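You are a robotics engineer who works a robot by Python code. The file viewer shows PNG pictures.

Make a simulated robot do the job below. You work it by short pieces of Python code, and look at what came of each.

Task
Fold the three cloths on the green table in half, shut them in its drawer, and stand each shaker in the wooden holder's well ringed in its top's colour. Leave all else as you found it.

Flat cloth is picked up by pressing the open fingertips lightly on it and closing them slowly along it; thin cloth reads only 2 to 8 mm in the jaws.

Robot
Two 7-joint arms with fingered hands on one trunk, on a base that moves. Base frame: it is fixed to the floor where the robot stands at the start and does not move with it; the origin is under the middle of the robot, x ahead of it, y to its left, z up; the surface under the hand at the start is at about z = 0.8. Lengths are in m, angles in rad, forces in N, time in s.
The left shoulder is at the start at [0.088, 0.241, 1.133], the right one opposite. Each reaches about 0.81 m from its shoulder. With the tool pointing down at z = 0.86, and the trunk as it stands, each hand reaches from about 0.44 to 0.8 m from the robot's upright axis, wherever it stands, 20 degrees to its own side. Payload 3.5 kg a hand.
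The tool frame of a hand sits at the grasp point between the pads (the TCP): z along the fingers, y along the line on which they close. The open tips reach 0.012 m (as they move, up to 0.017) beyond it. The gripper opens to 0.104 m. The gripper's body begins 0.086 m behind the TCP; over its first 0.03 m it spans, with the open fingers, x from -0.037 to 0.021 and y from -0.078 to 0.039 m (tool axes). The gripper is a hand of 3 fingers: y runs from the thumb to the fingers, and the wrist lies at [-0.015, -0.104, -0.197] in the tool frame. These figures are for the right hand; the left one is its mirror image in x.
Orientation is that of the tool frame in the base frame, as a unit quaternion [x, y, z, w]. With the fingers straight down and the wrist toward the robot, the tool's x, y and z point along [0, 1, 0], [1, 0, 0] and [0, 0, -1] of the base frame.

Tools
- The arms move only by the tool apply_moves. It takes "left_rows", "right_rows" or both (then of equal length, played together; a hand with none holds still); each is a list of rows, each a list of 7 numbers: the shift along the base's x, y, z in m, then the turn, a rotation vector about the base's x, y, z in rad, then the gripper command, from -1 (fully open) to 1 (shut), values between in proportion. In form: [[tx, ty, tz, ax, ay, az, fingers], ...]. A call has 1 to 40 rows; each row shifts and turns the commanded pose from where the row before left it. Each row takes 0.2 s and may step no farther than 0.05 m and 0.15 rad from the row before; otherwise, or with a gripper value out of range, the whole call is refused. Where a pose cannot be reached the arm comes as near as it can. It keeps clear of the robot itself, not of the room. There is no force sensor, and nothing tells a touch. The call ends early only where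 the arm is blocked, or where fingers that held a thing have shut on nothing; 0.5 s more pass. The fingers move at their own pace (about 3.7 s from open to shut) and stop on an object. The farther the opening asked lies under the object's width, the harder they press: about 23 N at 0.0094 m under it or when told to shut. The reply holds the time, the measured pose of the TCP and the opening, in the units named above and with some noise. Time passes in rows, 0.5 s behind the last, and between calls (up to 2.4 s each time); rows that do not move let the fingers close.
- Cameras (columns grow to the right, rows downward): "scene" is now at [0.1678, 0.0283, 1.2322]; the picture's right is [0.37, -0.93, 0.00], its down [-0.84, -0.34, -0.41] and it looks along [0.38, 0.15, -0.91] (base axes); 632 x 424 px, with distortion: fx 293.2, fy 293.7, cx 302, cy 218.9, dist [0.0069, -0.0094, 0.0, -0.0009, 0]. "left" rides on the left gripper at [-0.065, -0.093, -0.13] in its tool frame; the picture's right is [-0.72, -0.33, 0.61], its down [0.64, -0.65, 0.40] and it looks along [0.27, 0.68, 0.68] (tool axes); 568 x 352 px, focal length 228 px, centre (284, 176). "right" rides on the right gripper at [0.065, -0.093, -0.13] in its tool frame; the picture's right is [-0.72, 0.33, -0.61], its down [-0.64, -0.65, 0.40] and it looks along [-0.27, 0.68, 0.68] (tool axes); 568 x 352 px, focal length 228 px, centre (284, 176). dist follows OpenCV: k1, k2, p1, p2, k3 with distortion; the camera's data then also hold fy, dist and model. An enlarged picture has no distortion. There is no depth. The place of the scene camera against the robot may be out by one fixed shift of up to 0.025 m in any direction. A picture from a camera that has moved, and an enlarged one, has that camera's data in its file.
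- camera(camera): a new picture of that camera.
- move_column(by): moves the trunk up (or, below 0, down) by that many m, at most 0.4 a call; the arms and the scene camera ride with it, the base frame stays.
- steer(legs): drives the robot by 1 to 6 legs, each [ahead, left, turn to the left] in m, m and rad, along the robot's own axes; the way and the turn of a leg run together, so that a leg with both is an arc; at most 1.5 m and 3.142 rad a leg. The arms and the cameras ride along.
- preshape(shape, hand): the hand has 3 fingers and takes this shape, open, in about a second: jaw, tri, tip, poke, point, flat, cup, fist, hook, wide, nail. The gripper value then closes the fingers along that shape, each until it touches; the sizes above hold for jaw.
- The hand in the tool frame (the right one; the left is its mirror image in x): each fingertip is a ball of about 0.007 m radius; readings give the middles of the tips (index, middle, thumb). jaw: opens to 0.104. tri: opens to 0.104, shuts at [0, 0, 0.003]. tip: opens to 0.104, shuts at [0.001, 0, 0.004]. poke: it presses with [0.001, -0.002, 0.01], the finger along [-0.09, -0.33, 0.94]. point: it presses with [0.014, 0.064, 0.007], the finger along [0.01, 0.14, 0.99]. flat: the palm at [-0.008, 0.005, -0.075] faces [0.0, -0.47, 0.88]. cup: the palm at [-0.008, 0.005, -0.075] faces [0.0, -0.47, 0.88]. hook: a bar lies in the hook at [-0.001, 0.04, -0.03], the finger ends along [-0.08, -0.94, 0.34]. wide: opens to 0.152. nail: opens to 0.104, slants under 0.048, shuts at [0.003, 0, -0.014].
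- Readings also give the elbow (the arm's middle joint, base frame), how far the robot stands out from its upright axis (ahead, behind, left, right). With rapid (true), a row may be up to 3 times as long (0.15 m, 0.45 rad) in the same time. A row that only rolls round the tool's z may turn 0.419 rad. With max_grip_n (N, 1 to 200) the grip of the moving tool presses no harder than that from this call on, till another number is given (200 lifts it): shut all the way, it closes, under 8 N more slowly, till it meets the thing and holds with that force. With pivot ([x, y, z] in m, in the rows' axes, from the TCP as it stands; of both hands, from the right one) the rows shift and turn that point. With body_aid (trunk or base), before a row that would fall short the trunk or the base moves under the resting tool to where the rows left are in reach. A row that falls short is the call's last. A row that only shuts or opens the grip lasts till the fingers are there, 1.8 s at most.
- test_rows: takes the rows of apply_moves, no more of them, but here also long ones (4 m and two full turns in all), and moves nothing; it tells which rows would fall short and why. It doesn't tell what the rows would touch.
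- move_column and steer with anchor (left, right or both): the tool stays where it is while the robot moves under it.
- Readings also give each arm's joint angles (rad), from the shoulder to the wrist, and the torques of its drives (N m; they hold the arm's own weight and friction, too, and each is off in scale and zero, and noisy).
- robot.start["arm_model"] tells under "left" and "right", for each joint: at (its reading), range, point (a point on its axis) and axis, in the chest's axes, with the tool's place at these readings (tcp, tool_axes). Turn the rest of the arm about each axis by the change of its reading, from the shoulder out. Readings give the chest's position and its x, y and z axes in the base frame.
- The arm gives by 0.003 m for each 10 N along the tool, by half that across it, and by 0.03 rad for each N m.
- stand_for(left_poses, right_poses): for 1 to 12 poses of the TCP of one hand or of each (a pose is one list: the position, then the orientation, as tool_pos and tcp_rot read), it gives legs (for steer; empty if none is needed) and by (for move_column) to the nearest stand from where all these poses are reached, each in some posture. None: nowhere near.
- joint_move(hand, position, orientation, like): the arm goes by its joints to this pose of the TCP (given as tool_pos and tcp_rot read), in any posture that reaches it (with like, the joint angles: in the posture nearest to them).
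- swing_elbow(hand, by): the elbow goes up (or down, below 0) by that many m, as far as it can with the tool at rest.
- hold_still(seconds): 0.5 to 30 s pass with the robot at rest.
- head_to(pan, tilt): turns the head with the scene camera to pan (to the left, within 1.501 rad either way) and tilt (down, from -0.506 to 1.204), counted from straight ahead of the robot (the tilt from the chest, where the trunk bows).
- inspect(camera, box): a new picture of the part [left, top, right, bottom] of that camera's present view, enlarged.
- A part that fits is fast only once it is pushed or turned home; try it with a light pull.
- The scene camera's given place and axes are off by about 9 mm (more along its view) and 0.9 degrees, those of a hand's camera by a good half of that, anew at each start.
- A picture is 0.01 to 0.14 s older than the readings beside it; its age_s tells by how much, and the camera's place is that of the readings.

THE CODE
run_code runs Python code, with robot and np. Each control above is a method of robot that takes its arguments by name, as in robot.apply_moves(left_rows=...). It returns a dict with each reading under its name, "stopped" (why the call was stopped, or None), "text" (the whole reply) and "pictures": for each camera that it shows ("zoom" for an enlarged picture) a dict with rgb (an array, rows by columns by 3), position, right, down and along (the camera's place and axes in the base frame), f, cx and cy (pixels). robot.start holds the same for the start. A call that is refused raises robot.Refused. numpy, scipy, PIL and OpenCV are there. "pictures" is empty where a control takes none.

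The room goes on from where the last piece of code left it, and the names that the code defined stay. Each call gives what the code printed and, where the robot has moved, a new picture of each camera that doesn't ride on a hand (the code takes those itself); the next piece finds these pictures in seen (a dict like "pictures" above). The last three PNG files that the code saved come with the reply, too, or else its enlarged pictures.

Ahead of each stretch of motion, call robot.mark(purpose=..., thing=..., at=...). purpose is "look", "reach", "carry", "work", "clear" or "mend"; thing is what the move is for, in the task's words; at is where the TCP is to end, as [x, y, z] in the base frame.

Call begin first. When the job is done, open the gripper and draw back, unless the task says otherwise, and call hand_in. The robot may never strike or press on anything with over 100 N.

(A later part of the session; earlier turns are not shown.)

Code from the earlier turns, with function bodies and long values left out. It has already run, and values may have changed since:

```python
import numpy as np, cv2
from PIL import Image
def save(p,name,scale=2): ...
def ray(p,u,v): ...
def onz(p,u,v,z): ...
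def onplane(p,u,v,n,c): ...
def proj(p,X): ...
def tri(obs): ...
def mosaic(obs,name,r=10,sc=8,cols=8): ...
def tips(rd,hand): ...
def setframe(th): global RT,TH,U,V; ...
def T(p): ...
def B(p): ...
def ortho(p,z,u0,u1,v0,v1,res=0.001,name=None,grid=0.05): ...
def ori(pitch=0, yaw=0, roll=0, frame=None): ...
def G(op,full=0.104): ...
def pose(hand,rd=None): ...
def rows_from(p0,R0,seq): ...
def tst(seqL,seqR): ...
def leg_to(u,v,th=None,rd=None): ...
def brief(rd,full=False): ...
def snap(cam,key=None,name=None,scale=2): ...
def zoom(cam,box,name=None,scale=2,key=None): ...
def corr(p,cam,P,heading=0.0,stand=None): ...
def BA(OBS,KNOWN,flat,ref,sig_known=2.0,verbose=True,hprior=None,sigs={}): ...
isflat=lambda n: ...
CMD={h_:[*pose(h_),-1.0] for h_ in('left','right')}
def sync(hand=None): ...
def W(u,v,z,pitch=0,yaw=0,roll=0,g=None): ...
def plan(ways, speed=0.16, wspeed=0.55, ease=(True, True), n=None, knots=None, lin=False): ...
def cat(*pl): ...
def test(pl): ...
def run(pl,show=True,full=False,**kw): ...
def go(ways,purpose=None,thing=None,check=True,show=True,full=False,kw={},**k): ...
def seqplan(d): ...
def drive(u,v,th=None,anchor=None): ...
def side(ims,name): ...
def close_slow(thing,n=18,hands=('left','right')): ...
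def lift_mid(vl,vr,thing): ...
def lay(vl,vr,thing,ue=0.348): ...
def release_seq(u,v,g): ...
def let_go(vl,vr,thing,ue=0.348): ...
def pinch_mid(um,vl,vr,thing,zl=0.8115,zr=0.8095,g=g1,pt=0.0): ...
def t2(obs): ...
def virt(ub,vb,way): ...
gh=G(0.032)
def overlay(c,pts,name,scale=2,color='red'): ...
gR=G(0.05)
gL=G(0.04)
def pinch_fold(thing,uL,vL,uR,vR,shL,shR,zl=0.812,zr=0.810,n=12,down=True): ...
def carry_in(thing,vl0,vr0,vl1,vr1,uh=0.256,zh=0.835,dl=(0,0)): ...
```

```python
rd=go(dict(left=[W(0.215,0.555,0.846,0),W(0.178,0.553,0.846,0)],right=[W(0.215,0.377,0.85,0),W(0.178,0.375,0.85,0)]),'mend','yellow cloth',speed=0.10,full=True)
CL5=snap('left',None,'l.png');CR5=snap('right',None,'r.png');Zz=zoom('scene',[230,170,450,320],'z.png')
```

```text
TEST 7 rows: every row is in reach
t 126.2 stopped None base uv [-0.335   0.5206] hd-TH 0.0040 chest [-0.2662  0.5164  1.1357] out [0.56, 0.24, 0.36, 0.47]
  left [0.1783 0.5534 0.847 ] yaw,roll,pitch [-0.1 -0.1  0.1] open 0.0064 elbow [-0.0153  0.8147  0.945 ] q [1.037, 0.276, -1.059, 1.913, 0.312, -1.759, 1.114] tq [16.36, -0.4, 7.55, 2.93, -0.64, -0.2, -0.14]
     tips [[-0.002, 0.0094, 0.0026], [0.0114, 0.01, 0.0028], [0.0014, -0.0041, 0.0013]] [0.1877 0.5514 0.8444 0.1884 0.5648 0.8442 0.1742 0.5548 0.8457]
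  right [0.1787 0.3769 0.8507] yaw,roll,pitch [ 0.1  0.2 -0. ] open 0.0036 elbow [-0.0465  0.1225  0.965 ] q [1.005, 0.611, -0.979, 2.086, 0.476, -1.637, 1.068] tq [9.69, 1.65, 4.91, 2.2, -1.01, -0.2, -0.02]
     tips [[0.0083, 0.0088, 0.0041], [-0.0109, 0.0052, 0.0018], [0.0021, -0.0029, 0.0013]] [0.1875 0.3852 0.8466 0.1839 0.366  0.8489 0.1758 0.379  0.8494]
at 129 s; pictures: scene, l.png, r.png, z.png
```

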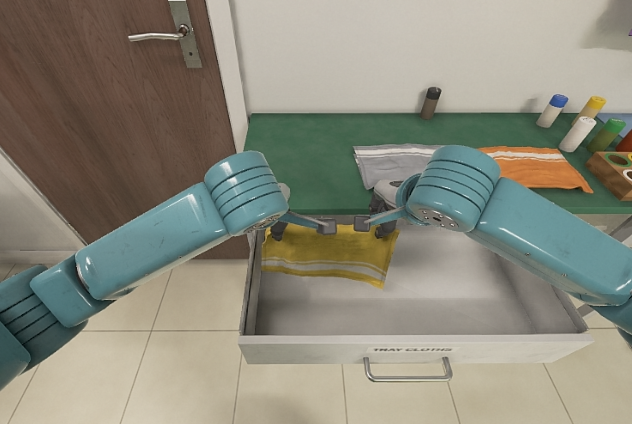

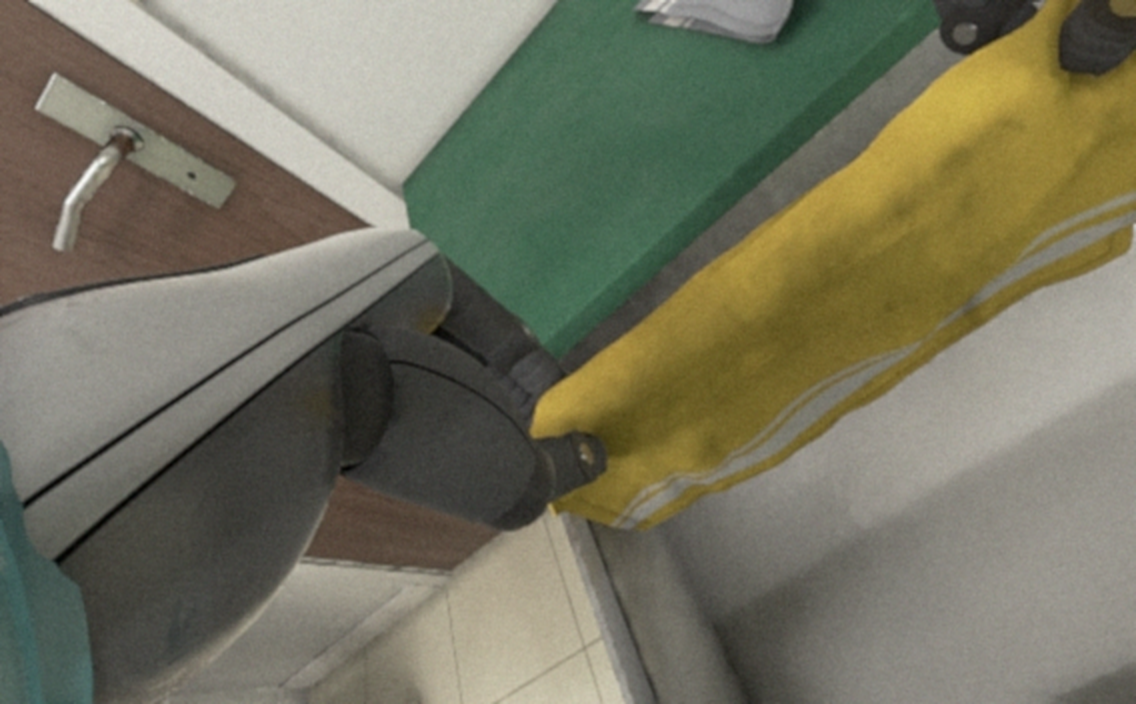

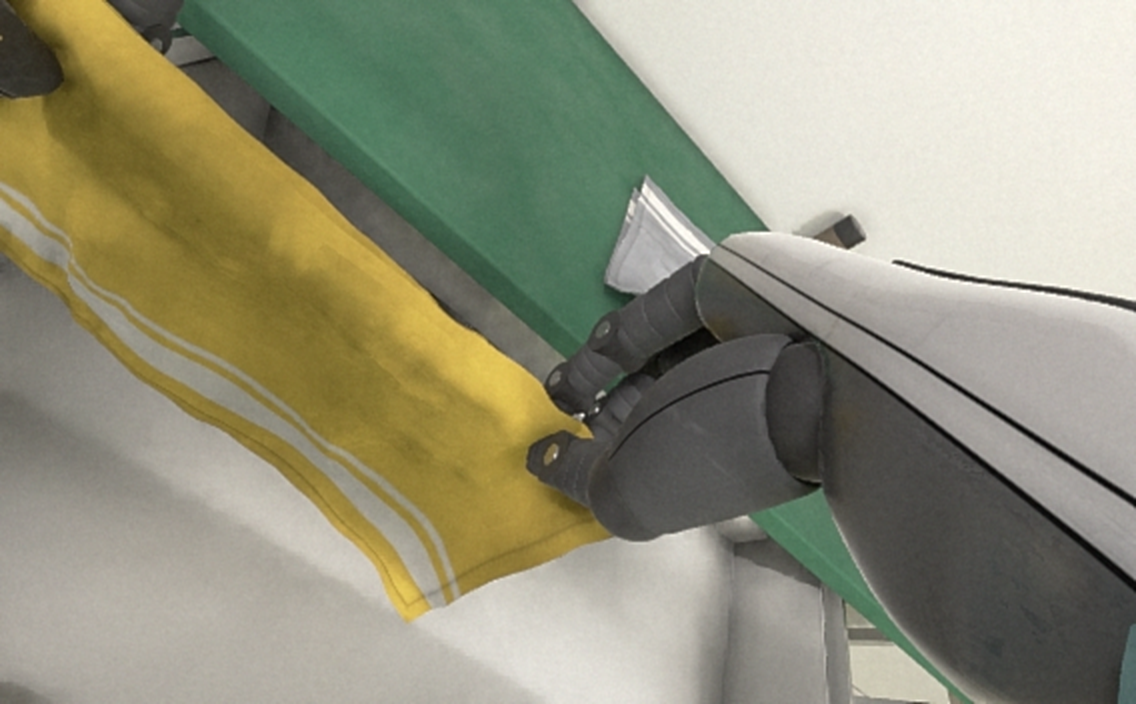

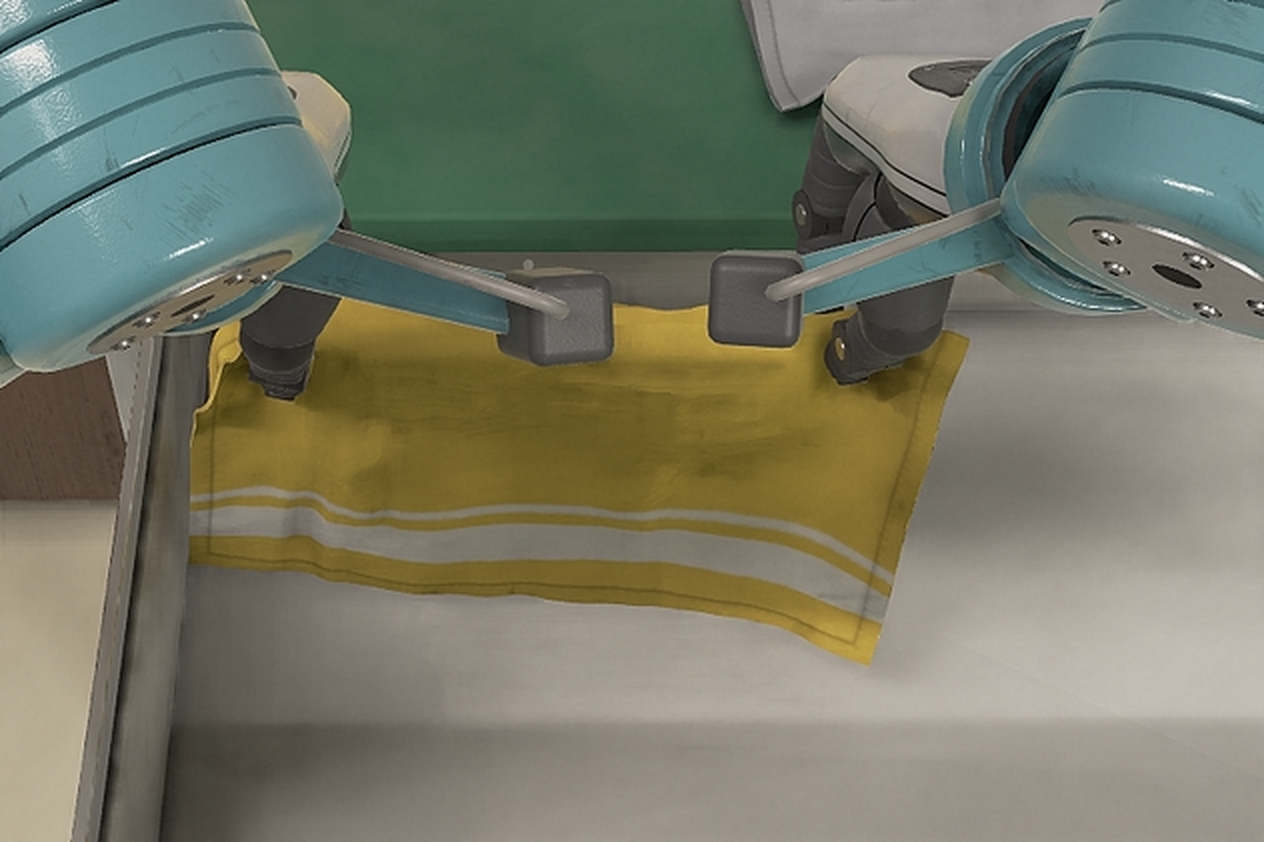

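```python
print(t2([(Zz,870,664),(CR5,408,622)]),t2([(Zz,188,563),(CL5,643,531)]))
```

```text
(array([0.1289, 0.3616, 0.744 ]), [0.0013, 0.0013]) (array([0.1915, 0.6045, 0.7093]), [0.0017, 0.0017])
at 129 s; pictures: none, as the robot has not moved
```

```python
def lay_path(vl,vr,pth,dz=-0.003):
    return dict(left=[W(u,vl,z+dz,p) for u,z,p in pth],right=[W(u,vr,z,p) for u,z,p in pth])
pth=[(0.255,0.832,22),(0.235,0.797,22),(0.18,0.762,14),(0.135,0.738,6),(0.108,0.726,2)]
pl=plan(lay_path(0.546,0.368,pth),speed=0.11);test(pl)
```

```text
TEST 15 rows: every row is in reach
at 129 s; pictures: scene
```

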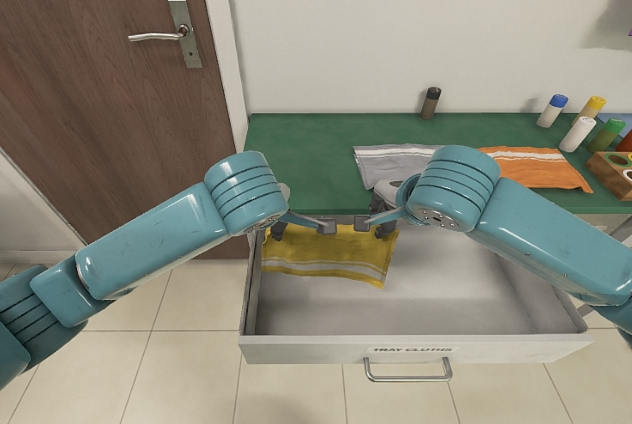

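```python
robot.mark(purpose='carry',thing='yellow cloth',at=B([0.108,0.368,0.726]).tolist())
rd=run(pl,full=True)
CL5=snap('left',None,'l.png');CR5=snap('right',None,'r.png');Zz=zoom('scene',[230,200,450,350],'z.png')
```

```text
t 132.4 stopped None base uv [-0.335   0.5206] hd-TH 0.0040 chest [-0.2665  0.5164  1.1366] out [0.49, 0.24, 0.37, 0.49]
  left [0.1079 0.5462 0.7234] yaw,roll,pitch [-0.1 -0.1  2.2] open 0.0064 elbow [-0.0826  0.8287  0.889 ] q [0.754, 0.332, -1.265, 1.923, -0.017, -1.571, 1.283] tq [11.99, -1.26, 6.38, 3.82, -0.59, -0.09, -0.12]
     tips [[-0.002, 0.0094, 0.0026], [0.0114, 0.01, 0.0028], [0.0014, -0.0041, 0.0013]] [0.1174 0.5442 0.7212 0.118  0.5576 0.721  0.1038 0.5476 0.7219]
  right [0.1086 0.3703 0.7266] yaw,roll,pitch [0.1 0.3 2.3] open 0.0034 elbow [-0.1229  0.101   0.919 ] q [0.67, 0.703, -1.14, 2.126, 0.082, -1.396, 1.232] tq [6.05, 2.52, 4.28, 3.09, -0.98, 0.02, -0.02]
     tips [[0.0083, 0.0088, 0.0041], [-0.0109, 0.0052, 0.0018], [0.0021, -0.0029, 0.0013]] [0.1175 0.3786 0.7229 0.1139 0.3594 0.7249 0.1057 0.3724 0.7252]
at 132 s; pictures: scene, l.png, r.png, z.png
```

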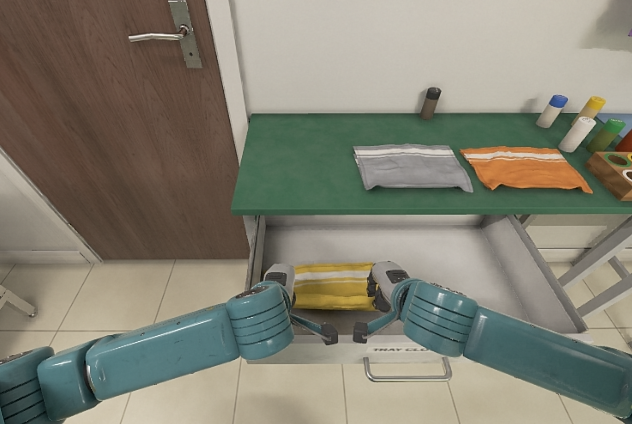

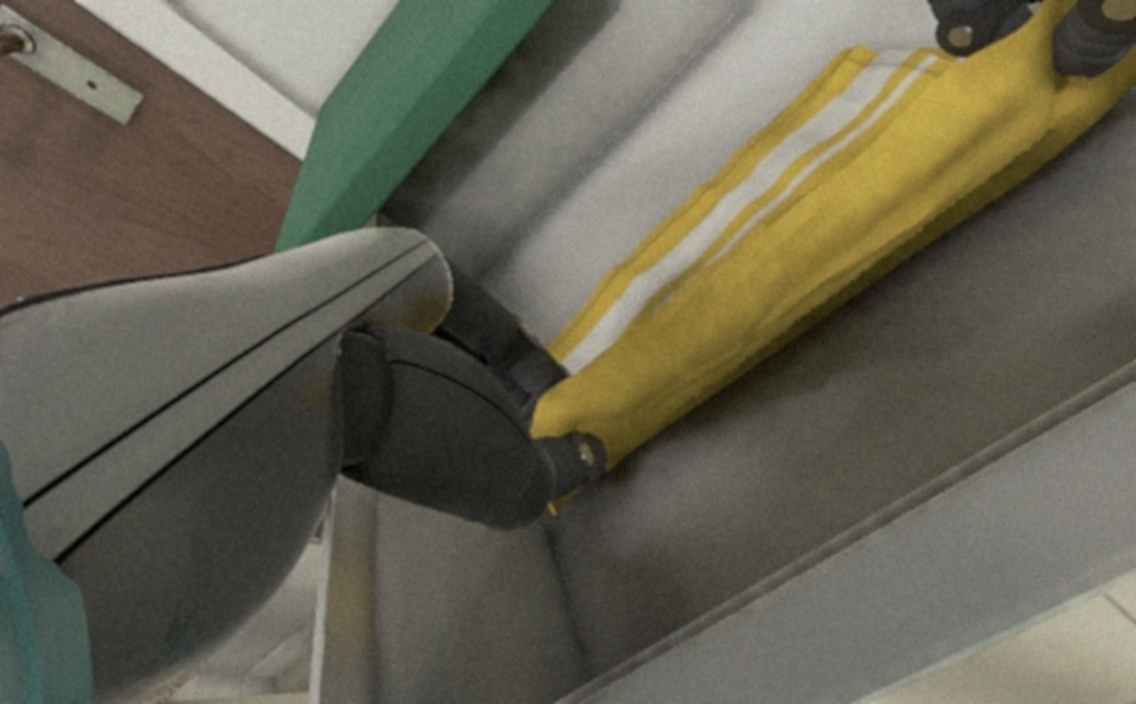

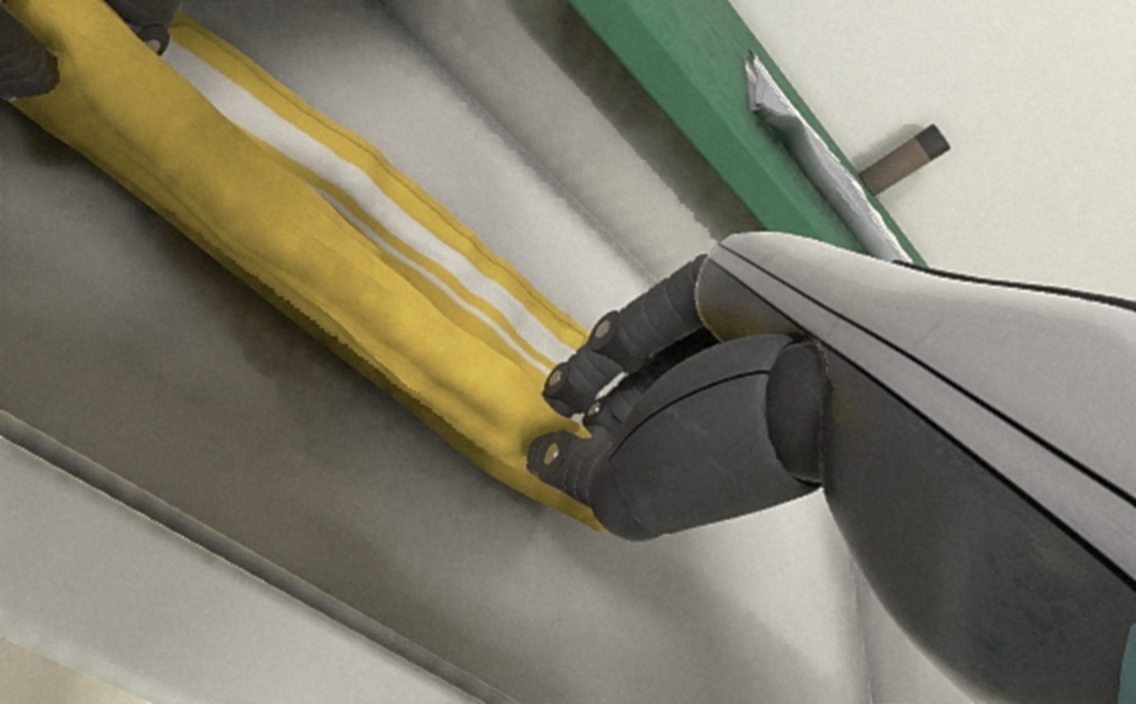

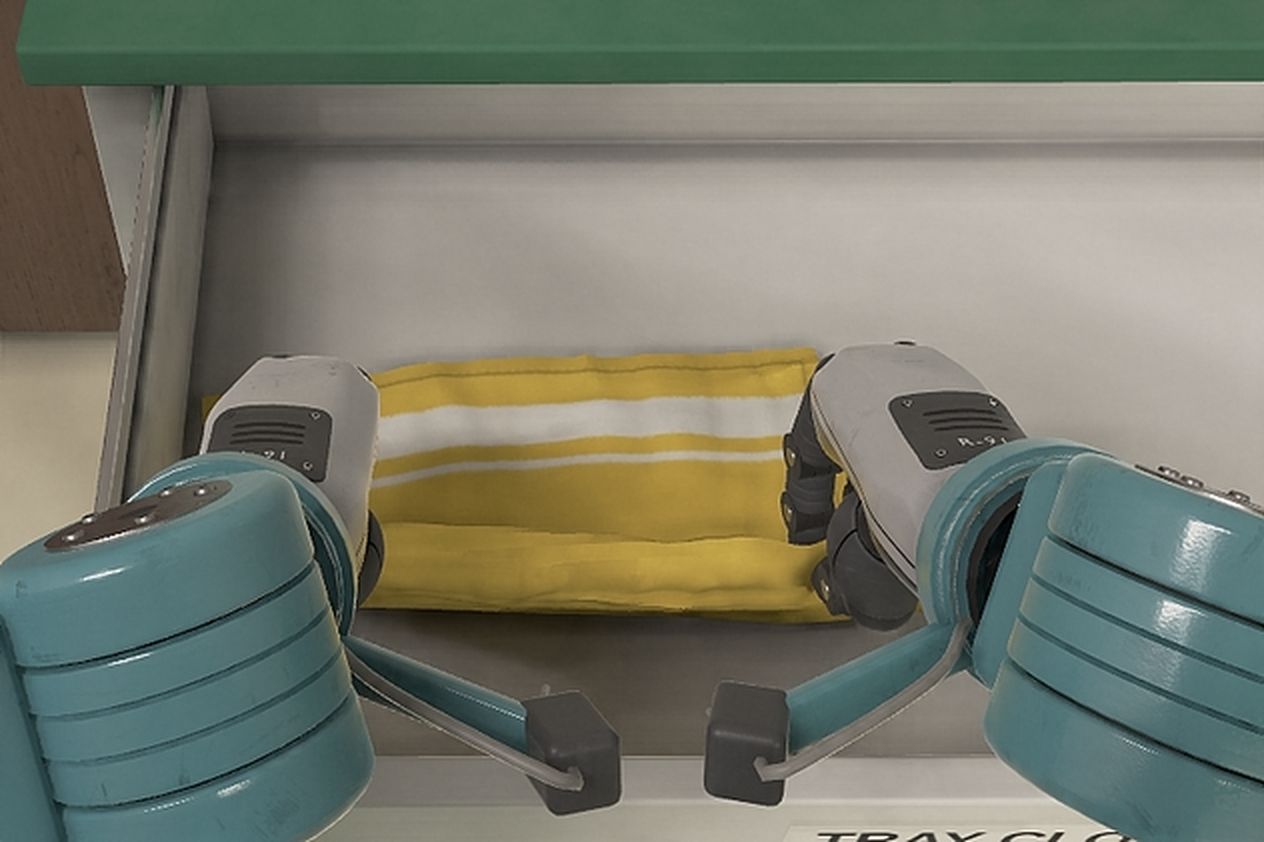

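```python
print(t2([(Zz,815,349),(CL5,860,44)]),t2([(Zz,203,397),(CR5,180,12)]))
for e in ((0.098,0.718,0),(0.09,0.712,0),(0.09,0.76,0),(0.095,0.80,5),(0.11,0.85,5)):
    print(e,end=' ');test(plan(lay_path(0.546,0.368,[e]),speed=0.08))
```

```text
(array([0.2238, 0.3519, 0.6836]), [0.0043, 0.0043]) (array([0.2101, 0.6034, 0.6736]), [0.0007, 0.0007])
(0.098, 0.718, 0) TEST 3 rows: every row is in reach
(0.09, 0.712, 0) TEST 4 rows: every row is in reach
(0.09, 0.76, 0) TEST 5 rows: every row is in reach
(0.095, 0.8, 5) TEST 7 rows: every row is in reach
(0.11, 0.85, 5) TEST 10 rows: every row is in reach
at 132 s; pictures: scene
```

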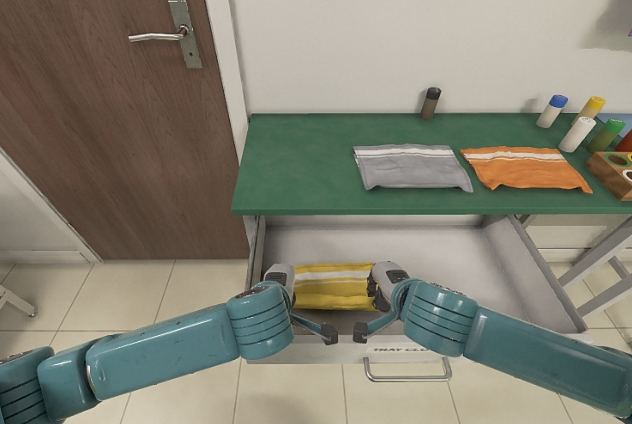

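```python
def drop_seq(v,dz,u=0.096,z=0.715,first=True):
    go_=G(0.028)
    s=[W(u+0.007,v,z+0.006+dz,1,g=1),W(u,v,z+dz,0,g=1)] if first else []
    return s+[W(u,v,z+dz,0,g=go_),W(u,v,z+0.001+dz,0,g=go_),W(u-0.001,v,z+0.003+dz,0,g=go_),W(u-0.002,v,z+0.008+dz,0,g=go_),W(u-0.004,v,z+0.018+dz,1,g=go_),W(u-0.005,v,z+0.034,2,g=go_),W(u-0.003,v,z+0.056,3,g=go_),W(u+0.004,v,z+0.082,4,g=go_),W(u+0.018,v,z+0.108,5,g=go_),W(u+0.038,v,z+0.130,5,g=go_),W(u+0.055,v,z+0.142,5,g=go_),W(u+0.062,v,z+0.146,5,g=go_)]
pl=seqplan(dict(left=drop_seq(0.546,-0.003),right=drop_seq(0.368,0)))
robot.mark(purpose='clear',thing='yellow cloth',at=B([0.158,0.368,0.861]).tolist())
if test(pl): rd=run(pl,full=True)
CL5=snap('left',None,'l.png');CR5=snap('right',None,'r.png');Zz=zoom('scene',[230,200,450,350],'z.png')
```

```text
TEST 14 rows: every row is in reach
t 136.7 stopped None base uv [-0.335   0.5206] hd-TH 0.0040 chest [-0.2665  0.5164  1.1363] out [0.55, 0.24, 0.36, 0.48]
  left [0.1586 0.5466 0.8615] yaw,roll,pitch [-0.1  0.   5.2] open 0.0277 elbow [-0.0243  0.8102  0.934 ] q [0.986, 0.26, -1.075, 2.035, 0.182, -1.829, 1.129] tq [14.14, -1.01, 6.39, 3.33, -0.64, 0.51, 0.03]
     tips [[-0.0062, 0.0208, 0.0039], [0.0105, 0.0219, 0.0047], [0.0001, -0.0232, 0.0029]] [0.1797 0.5404 0.8595 0.1809 0.5571 0.8588 0.1358 0.5468 0.8565]
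  right [0.1586 0.37   0.8618] yaw,roll,pitch [ 0.2 -0.2  4.9] open 0.03 elbow [-0.0638  0.1116  0.956 ] q [0.932, 0.653, -0.953, 2.232, 0.37, -1.672, 1.089] tq [8.22, 1.75, 4.68, 2.74, -0.75, 0.38, 0.09]
     tips [[0.0069, 0.0206, 0.0026], [-0.0106, 0.0219, 0.0039], [-0.0003, -0.0216, 0.0032]] [0.1794 0.377  0.8609 0.1808 0.3595 0.8598 0.1374 0.3696 0.8568]
at 137 s; pictures: scene, l.png, r.png, z.png
```

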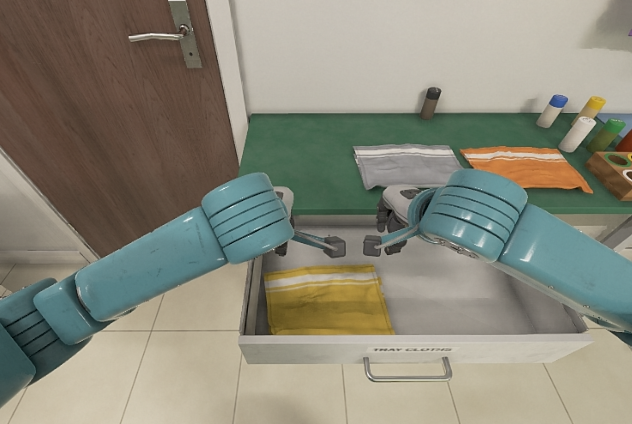

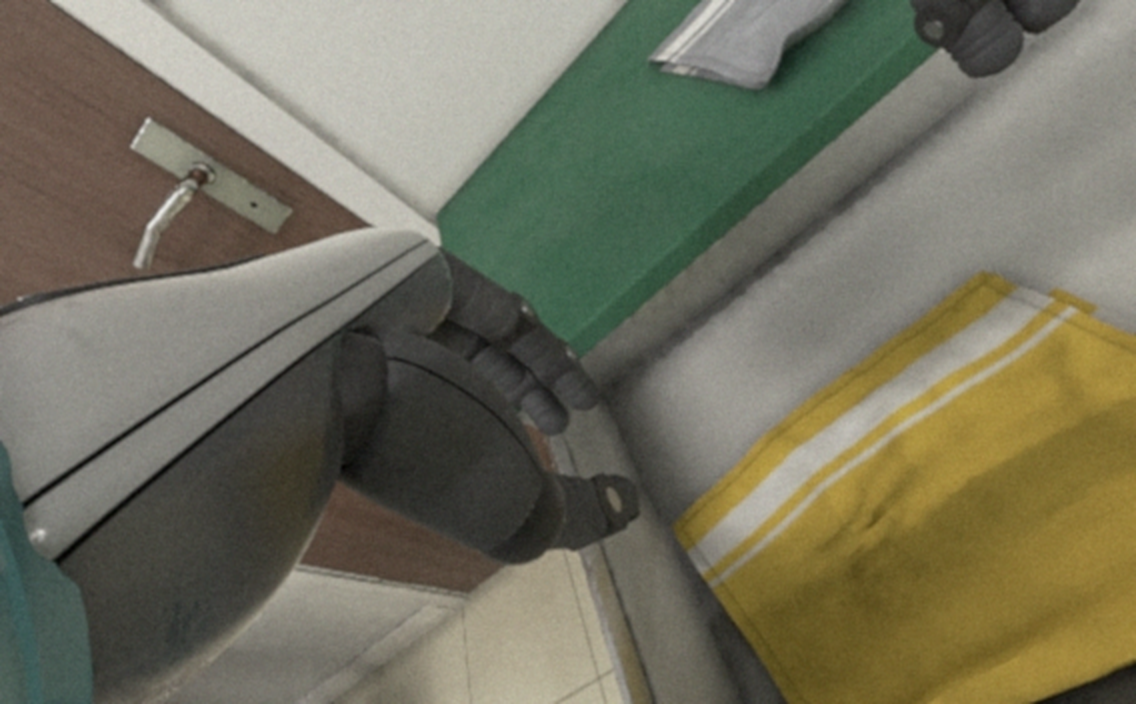

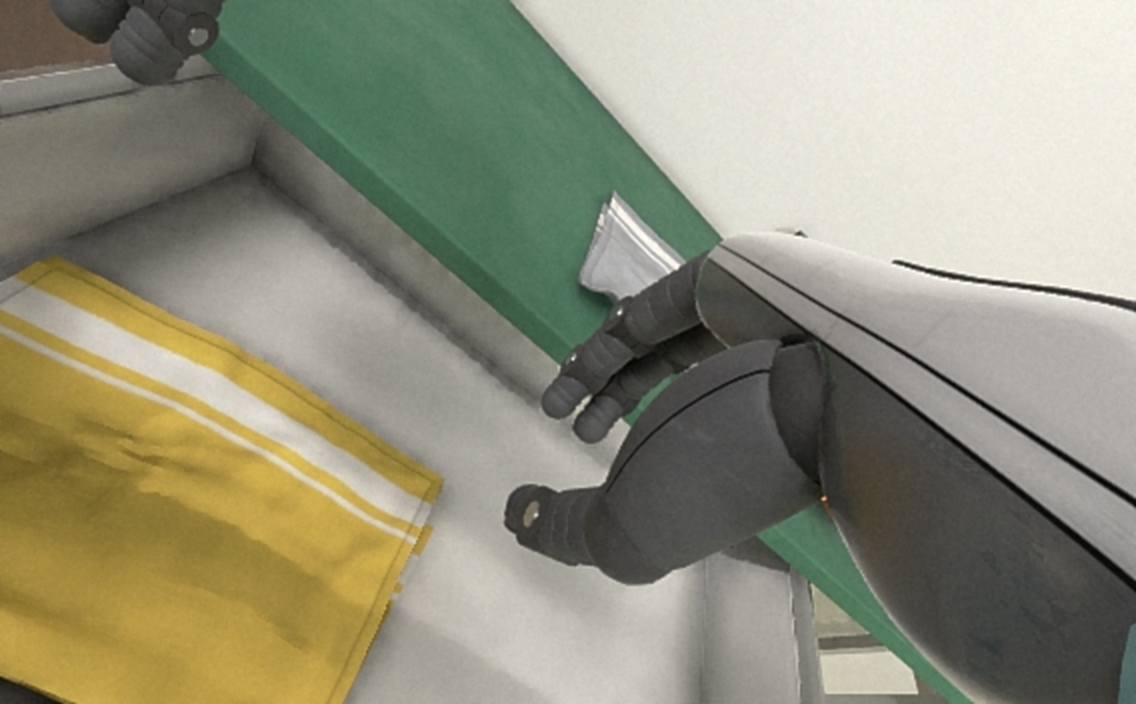

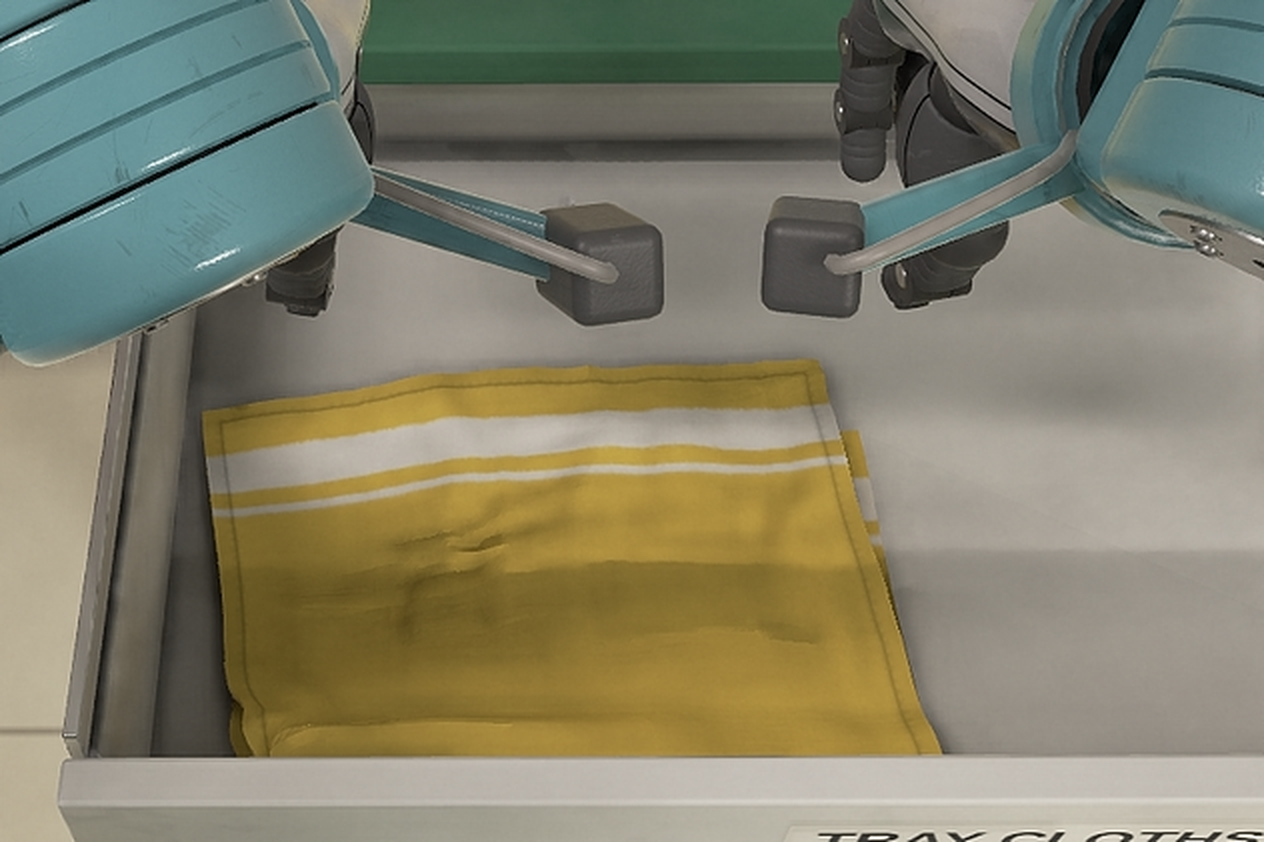

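```python
side([ortho(c,0.678,0.02,0.30,0.30,0.63,res=0.0008,grid=0.02) for c in (Zz,CL5,CR5)],'o.png')
print([T(onz(Zz,u/2,v/2,0.678)) for u,v in((818,360),(860,432),(203,410))])
zoom('left',[310,230,430,352],'z1.png',1.5);zoom('right',[0,100,130,200],'z2.png',1.5)
```

```text
[array([0.2253, 0.3528, 0.678 ]), array([0.1918, 0.3417, 0.678 ]), array([0.2019, 0.6017, 0.678 ])]
at 137 s; pictures: o.png, z1.png, z2.png
```

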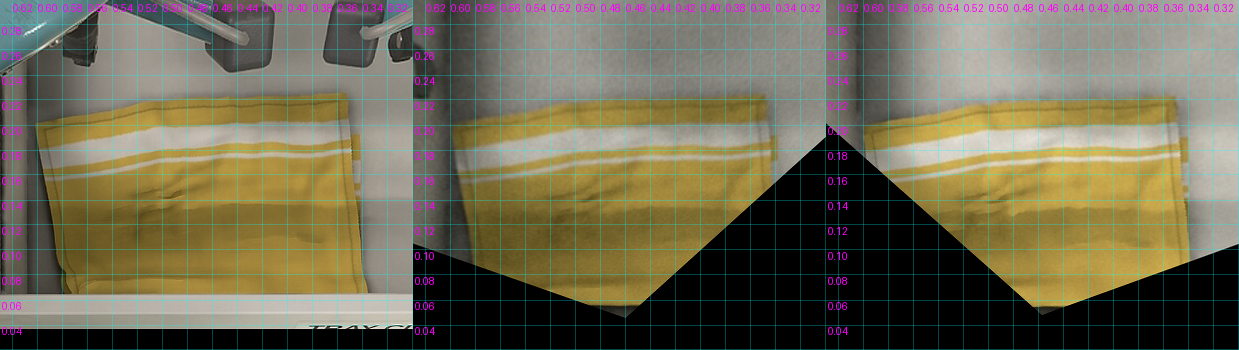

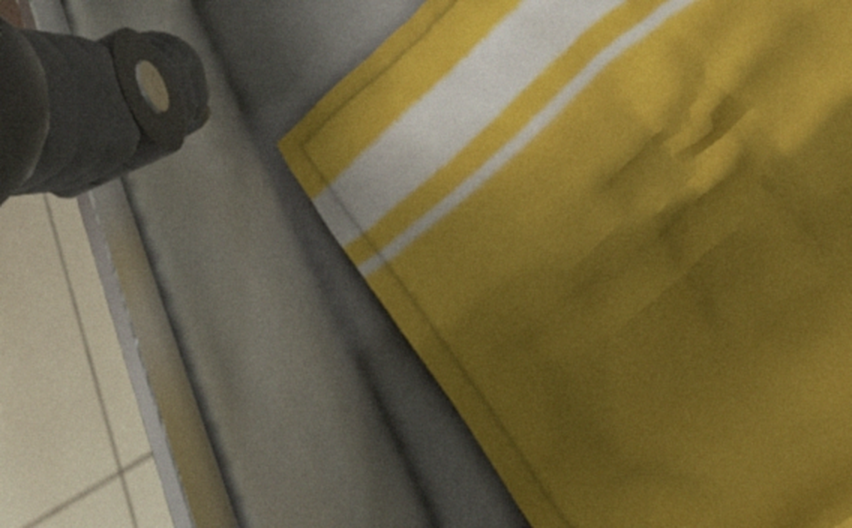

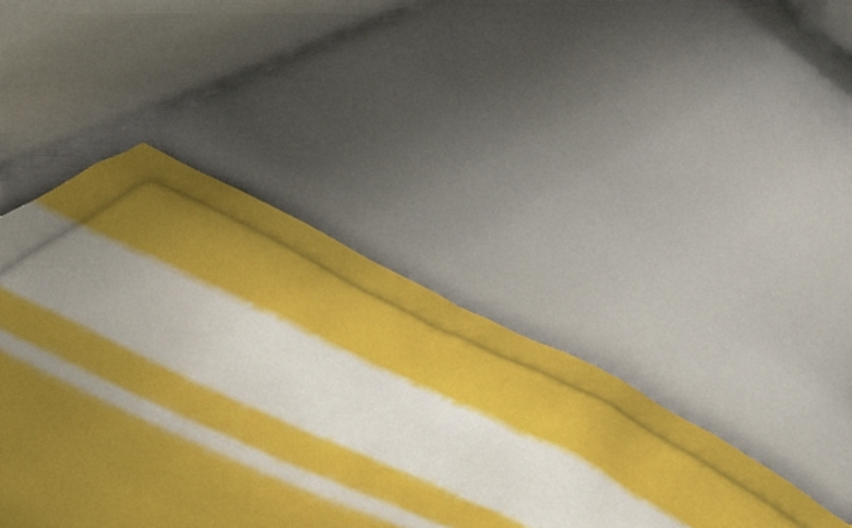

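```python
gs_=G(0.012)
rd=go(dict(right=[W(0.166,0.380,0.76,-1,g=gs_),W(0.166,0.383,0.700,-1,g=gs_)]),'mend','yellow cloth',speed=0.14,full=True)
b0=np.array(rd['right_joint torques']);z=0.700
for dz in (0.010,0.003,0.003,0.003):
    z-=dz
    rd=go(dict(right=[W(0.166,0.383,z,-1)]),check=False,show=False,n=2 if dz>0.005 else 1)
    d=np.array(rd['right_joint torques'])-b0;lag=pose('right')[0][2]-z
    print(round(z,4),T(pose('right')[0]),d)
    if lag>0.0013: break
CL5=snap('left',None,'l.png');Zz=zoom('scene',[230,200,450,350],'z.png')
```

```text
TEST 8 rows: every row is in reach
t 138.7 stopped None base uv [-0.335   0.5206] hd-TH 0.0040 chest [-0.2665  0.5164  1.1363] out [0.56, 0.24, 0.36, 0.45]
  left [0.1586 0.5467 0.8615] yaw,roll,pitch [-0.1  0.   5.2] open 0.0277 elbow [-0.0243  0.8102  0.934 ] q [0.986, 0.26, -1.075, 2.035, 0.182, -1.829, 1.129] tq [14.73, -1.38, 6.55, 3.59, -0.58, 0.44, 0.04]
     tips [[-0.0062, 0.0208, 0.0039], [0.0105, 0.0219, 0.0047], [0.0001, -0.0232, 0.0029]] [0.1797 0.5405 0.8595 0.1808 0.5572 0.8588 0.1358 0.5469 0.8565]
  right [0.1671 0.3843 0.7007] yaw,roll,pitch [ 0.2 -0.2 -1. ] open 0.0126 elbow [-0.0899  0.1381  0.913 ] q [0.766, 0.559, -1.107, 1.822, 0.197, -1.297, 1.115] tq [8.1, 0.69, 4.22, 3.55, -0.72, 0.44, 0.11]
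     tips [[0.0062, 0.0131, 0.0037], [-0.0112, 0.0143, 0.0037], [0.0004, -0.0136, 0.0037]] [0.1802 0.3905 0.6968 0.1814 0.3731 0.6968 0.1535 0.3846 0.6972]
0.69 [0.1674 0.3851 0.69  ] [ 0.34  0.61  0.08  0.74  0.15 -0.14 -0.05]
0.687 [0.1672 0.3847 0.6878] [-0.16 -0.21  0.13 -0.04  0.02 -0.02  0.  ]
0.684 [0.1677 0.3849 0.6868] [-1.73 -0.04 -0.82 -1.    0.6  -0.17 -0.05]
at 141 s; pictures: scene, l.png, z.png
```

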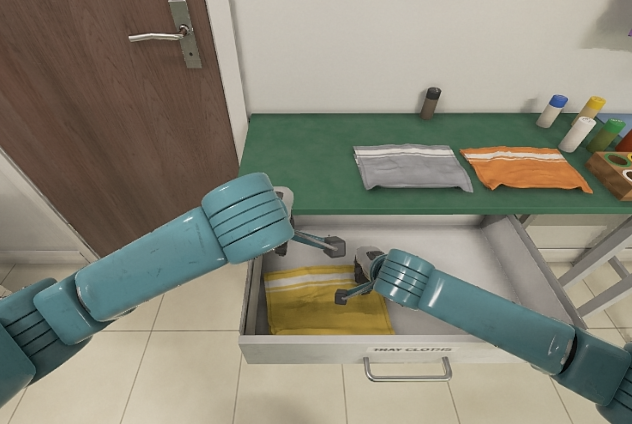

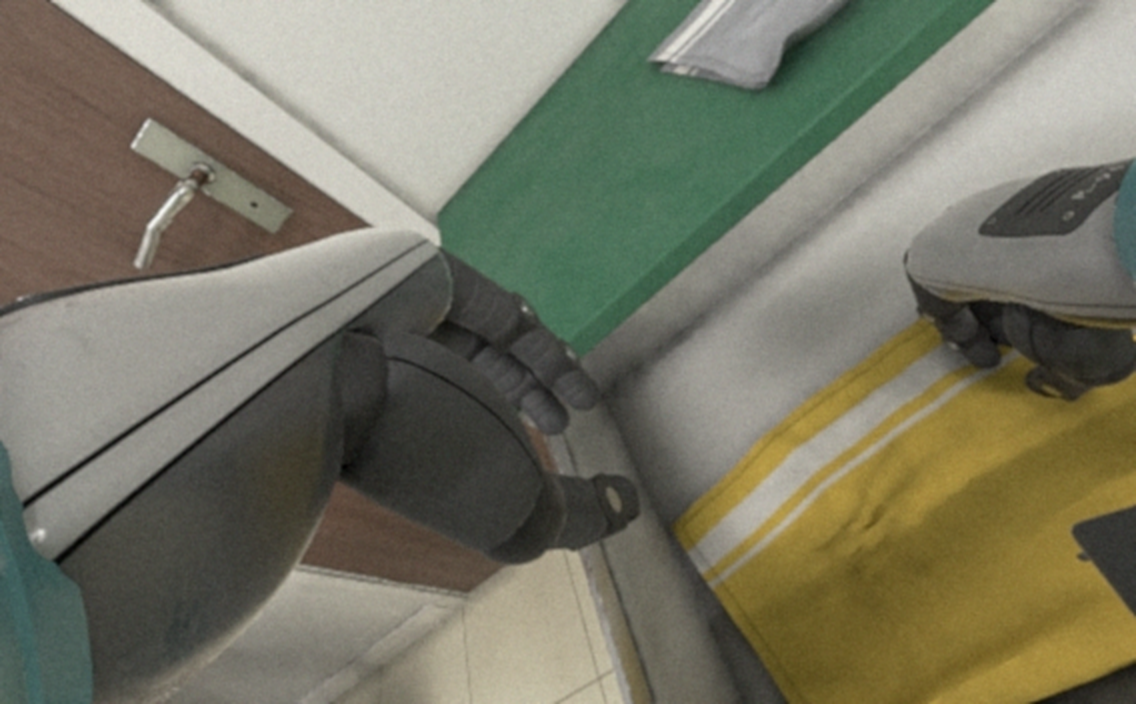

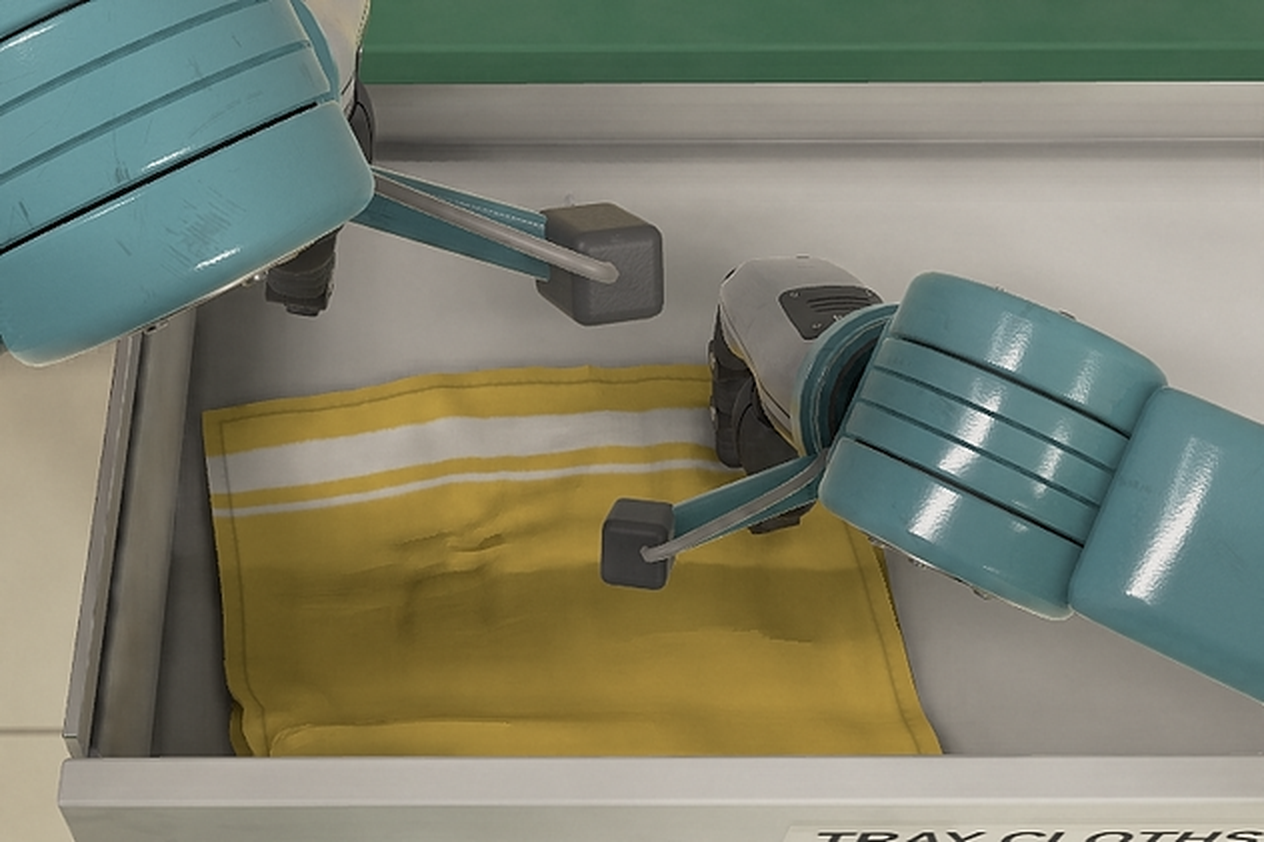

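```python
pl=seqplan({'right':[W(0.166-0.028*f,0.383-0.006*f,0.6852,-1,g=gs_) for f in(0.1,0.3,0.55,0.8,0.95,1)]+[W(0.138,0.377,z,-1,g=gs_) for z in(0.690,0.703,0.725)]+[W(0.140,0.375,0.755,0,g=gs_),W(0.145,0.372,0.79,2,g=gs_),W(0.152,0.37,0.825,3,g=gs_),W(0.157,0.369,0.85,4,g=gs_),W(0.158,0.369,0.861,5,g=gs_)]})
robot.mark(purpose='mend',thing='yellow cloth',at=B([0.158,0.369,0.861]).tolist())
if test(pl): rd=run(pl)
CL5=snap('left',None,'l.png');CR5=snap('right',None,'r.png');Zz=zoom('scene',[230,200,450,350],'z.png')
```

```text
TEST 14 rows: every row is in reach
t 143.8 stopped None base uv [-0.335   0.5206] hd-TH 0.0040 chest [-0.2663  0.5165  1.1361] out [0.55, 0.24, 0.36, 0.48]
  left [0.1587 0.5468 0.8614] yaw,roll,pitch [-0.1  0.   5.2] open 0.0277 elbow [-0.0243  0.8102  0.934 ] q [0.988, 0.26, -1.073, 2.035, 0.182, -1.829, 1.129] tq [14.65, -1.98, 6.6, 3.54, -0.56, 0.37, 0.0]
  right [0.1585 0.371  0.8614] yaw,roll,pitch [ 0.1 -0.1  5. ] open 0.0126 elbow [-0.0625  0.111   0.957 ] q [0.935, 0.653, -0.958, 2.232, 0.37, -1.674, 1.098] tq [9.05, 1.05, 4.52, 2.28, -0.75, 0.4, 0.08]
at 144 s; pictures: scene, l.png, r.png, z.png
```

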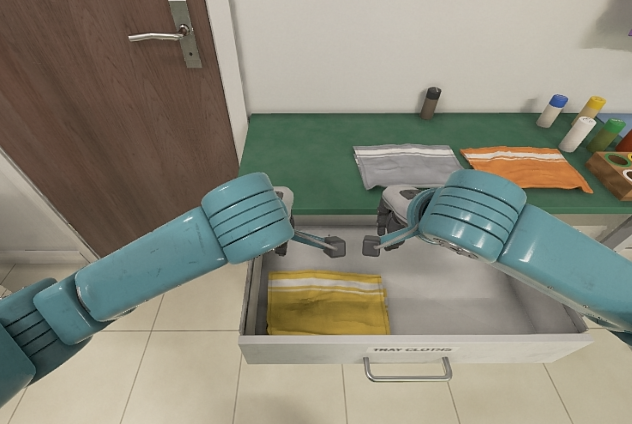

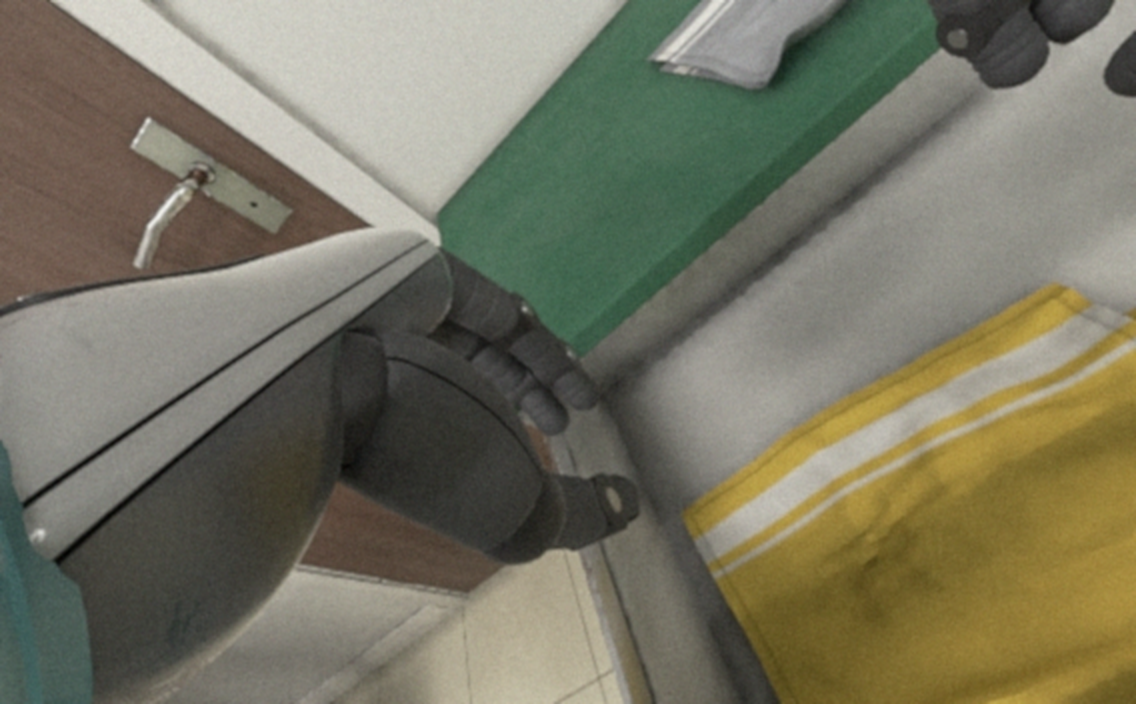

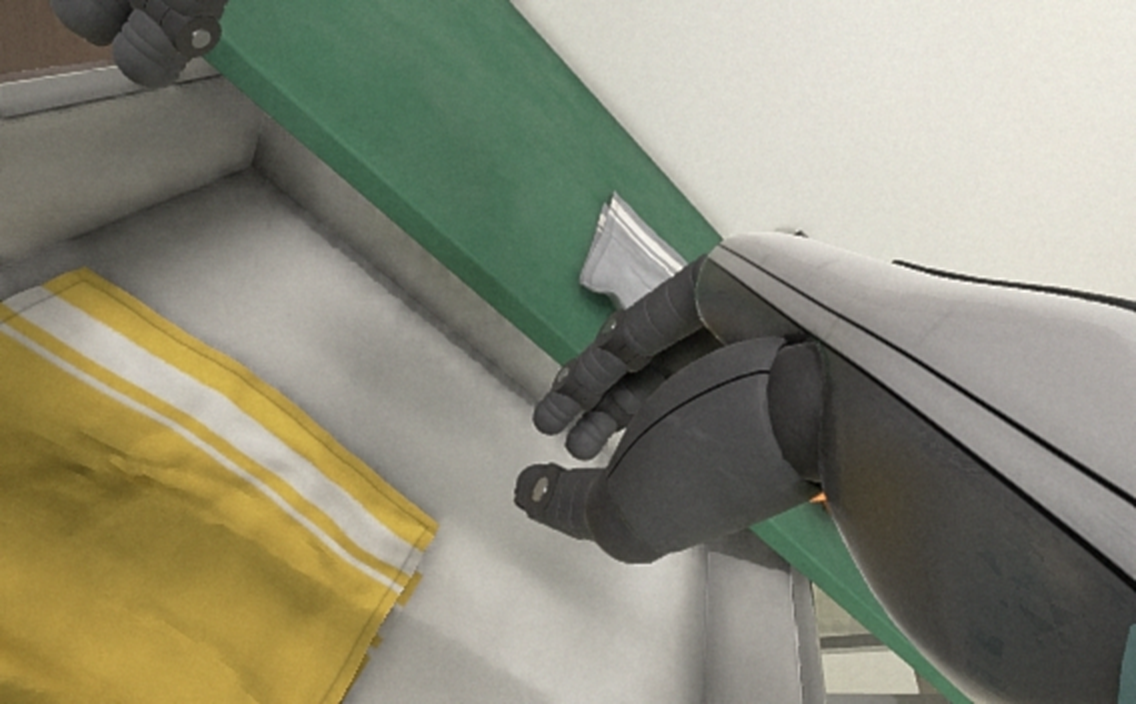

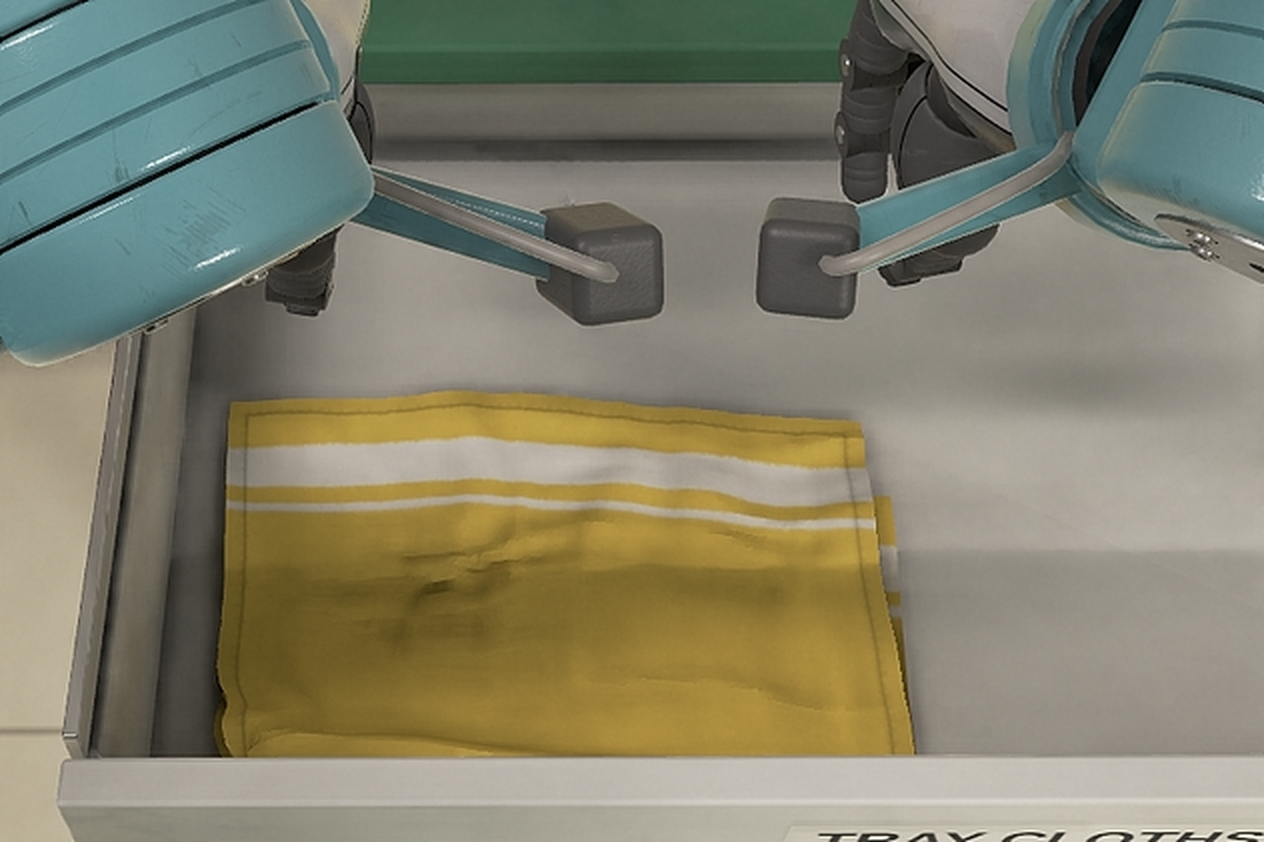

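```python
side([ortho(c,0.676,0.10,0.24,0.30,0.63,res=0.0004,grid=0.01) for c in (Zz,)],'o.png')
ims=[ortho(c,0.676,0.10,0.24,0.30,0.63,res=0.0004,grid=0.01) for c in (zoom('left',[330,130,568,300]),zoom('right',[0,120,238,330]))]
o=Image.new('RGB',(ims[0].width,ims[0].height*2));o.paste(ims[0],(0,0));o.paste(ims[1],(0,ims[0].height));o.save('o2.png')
zoom('right',[0,120,238,330],'z.png',2)
```

```text
at 144 s; pictures: o.png, o2.png, z.png
```

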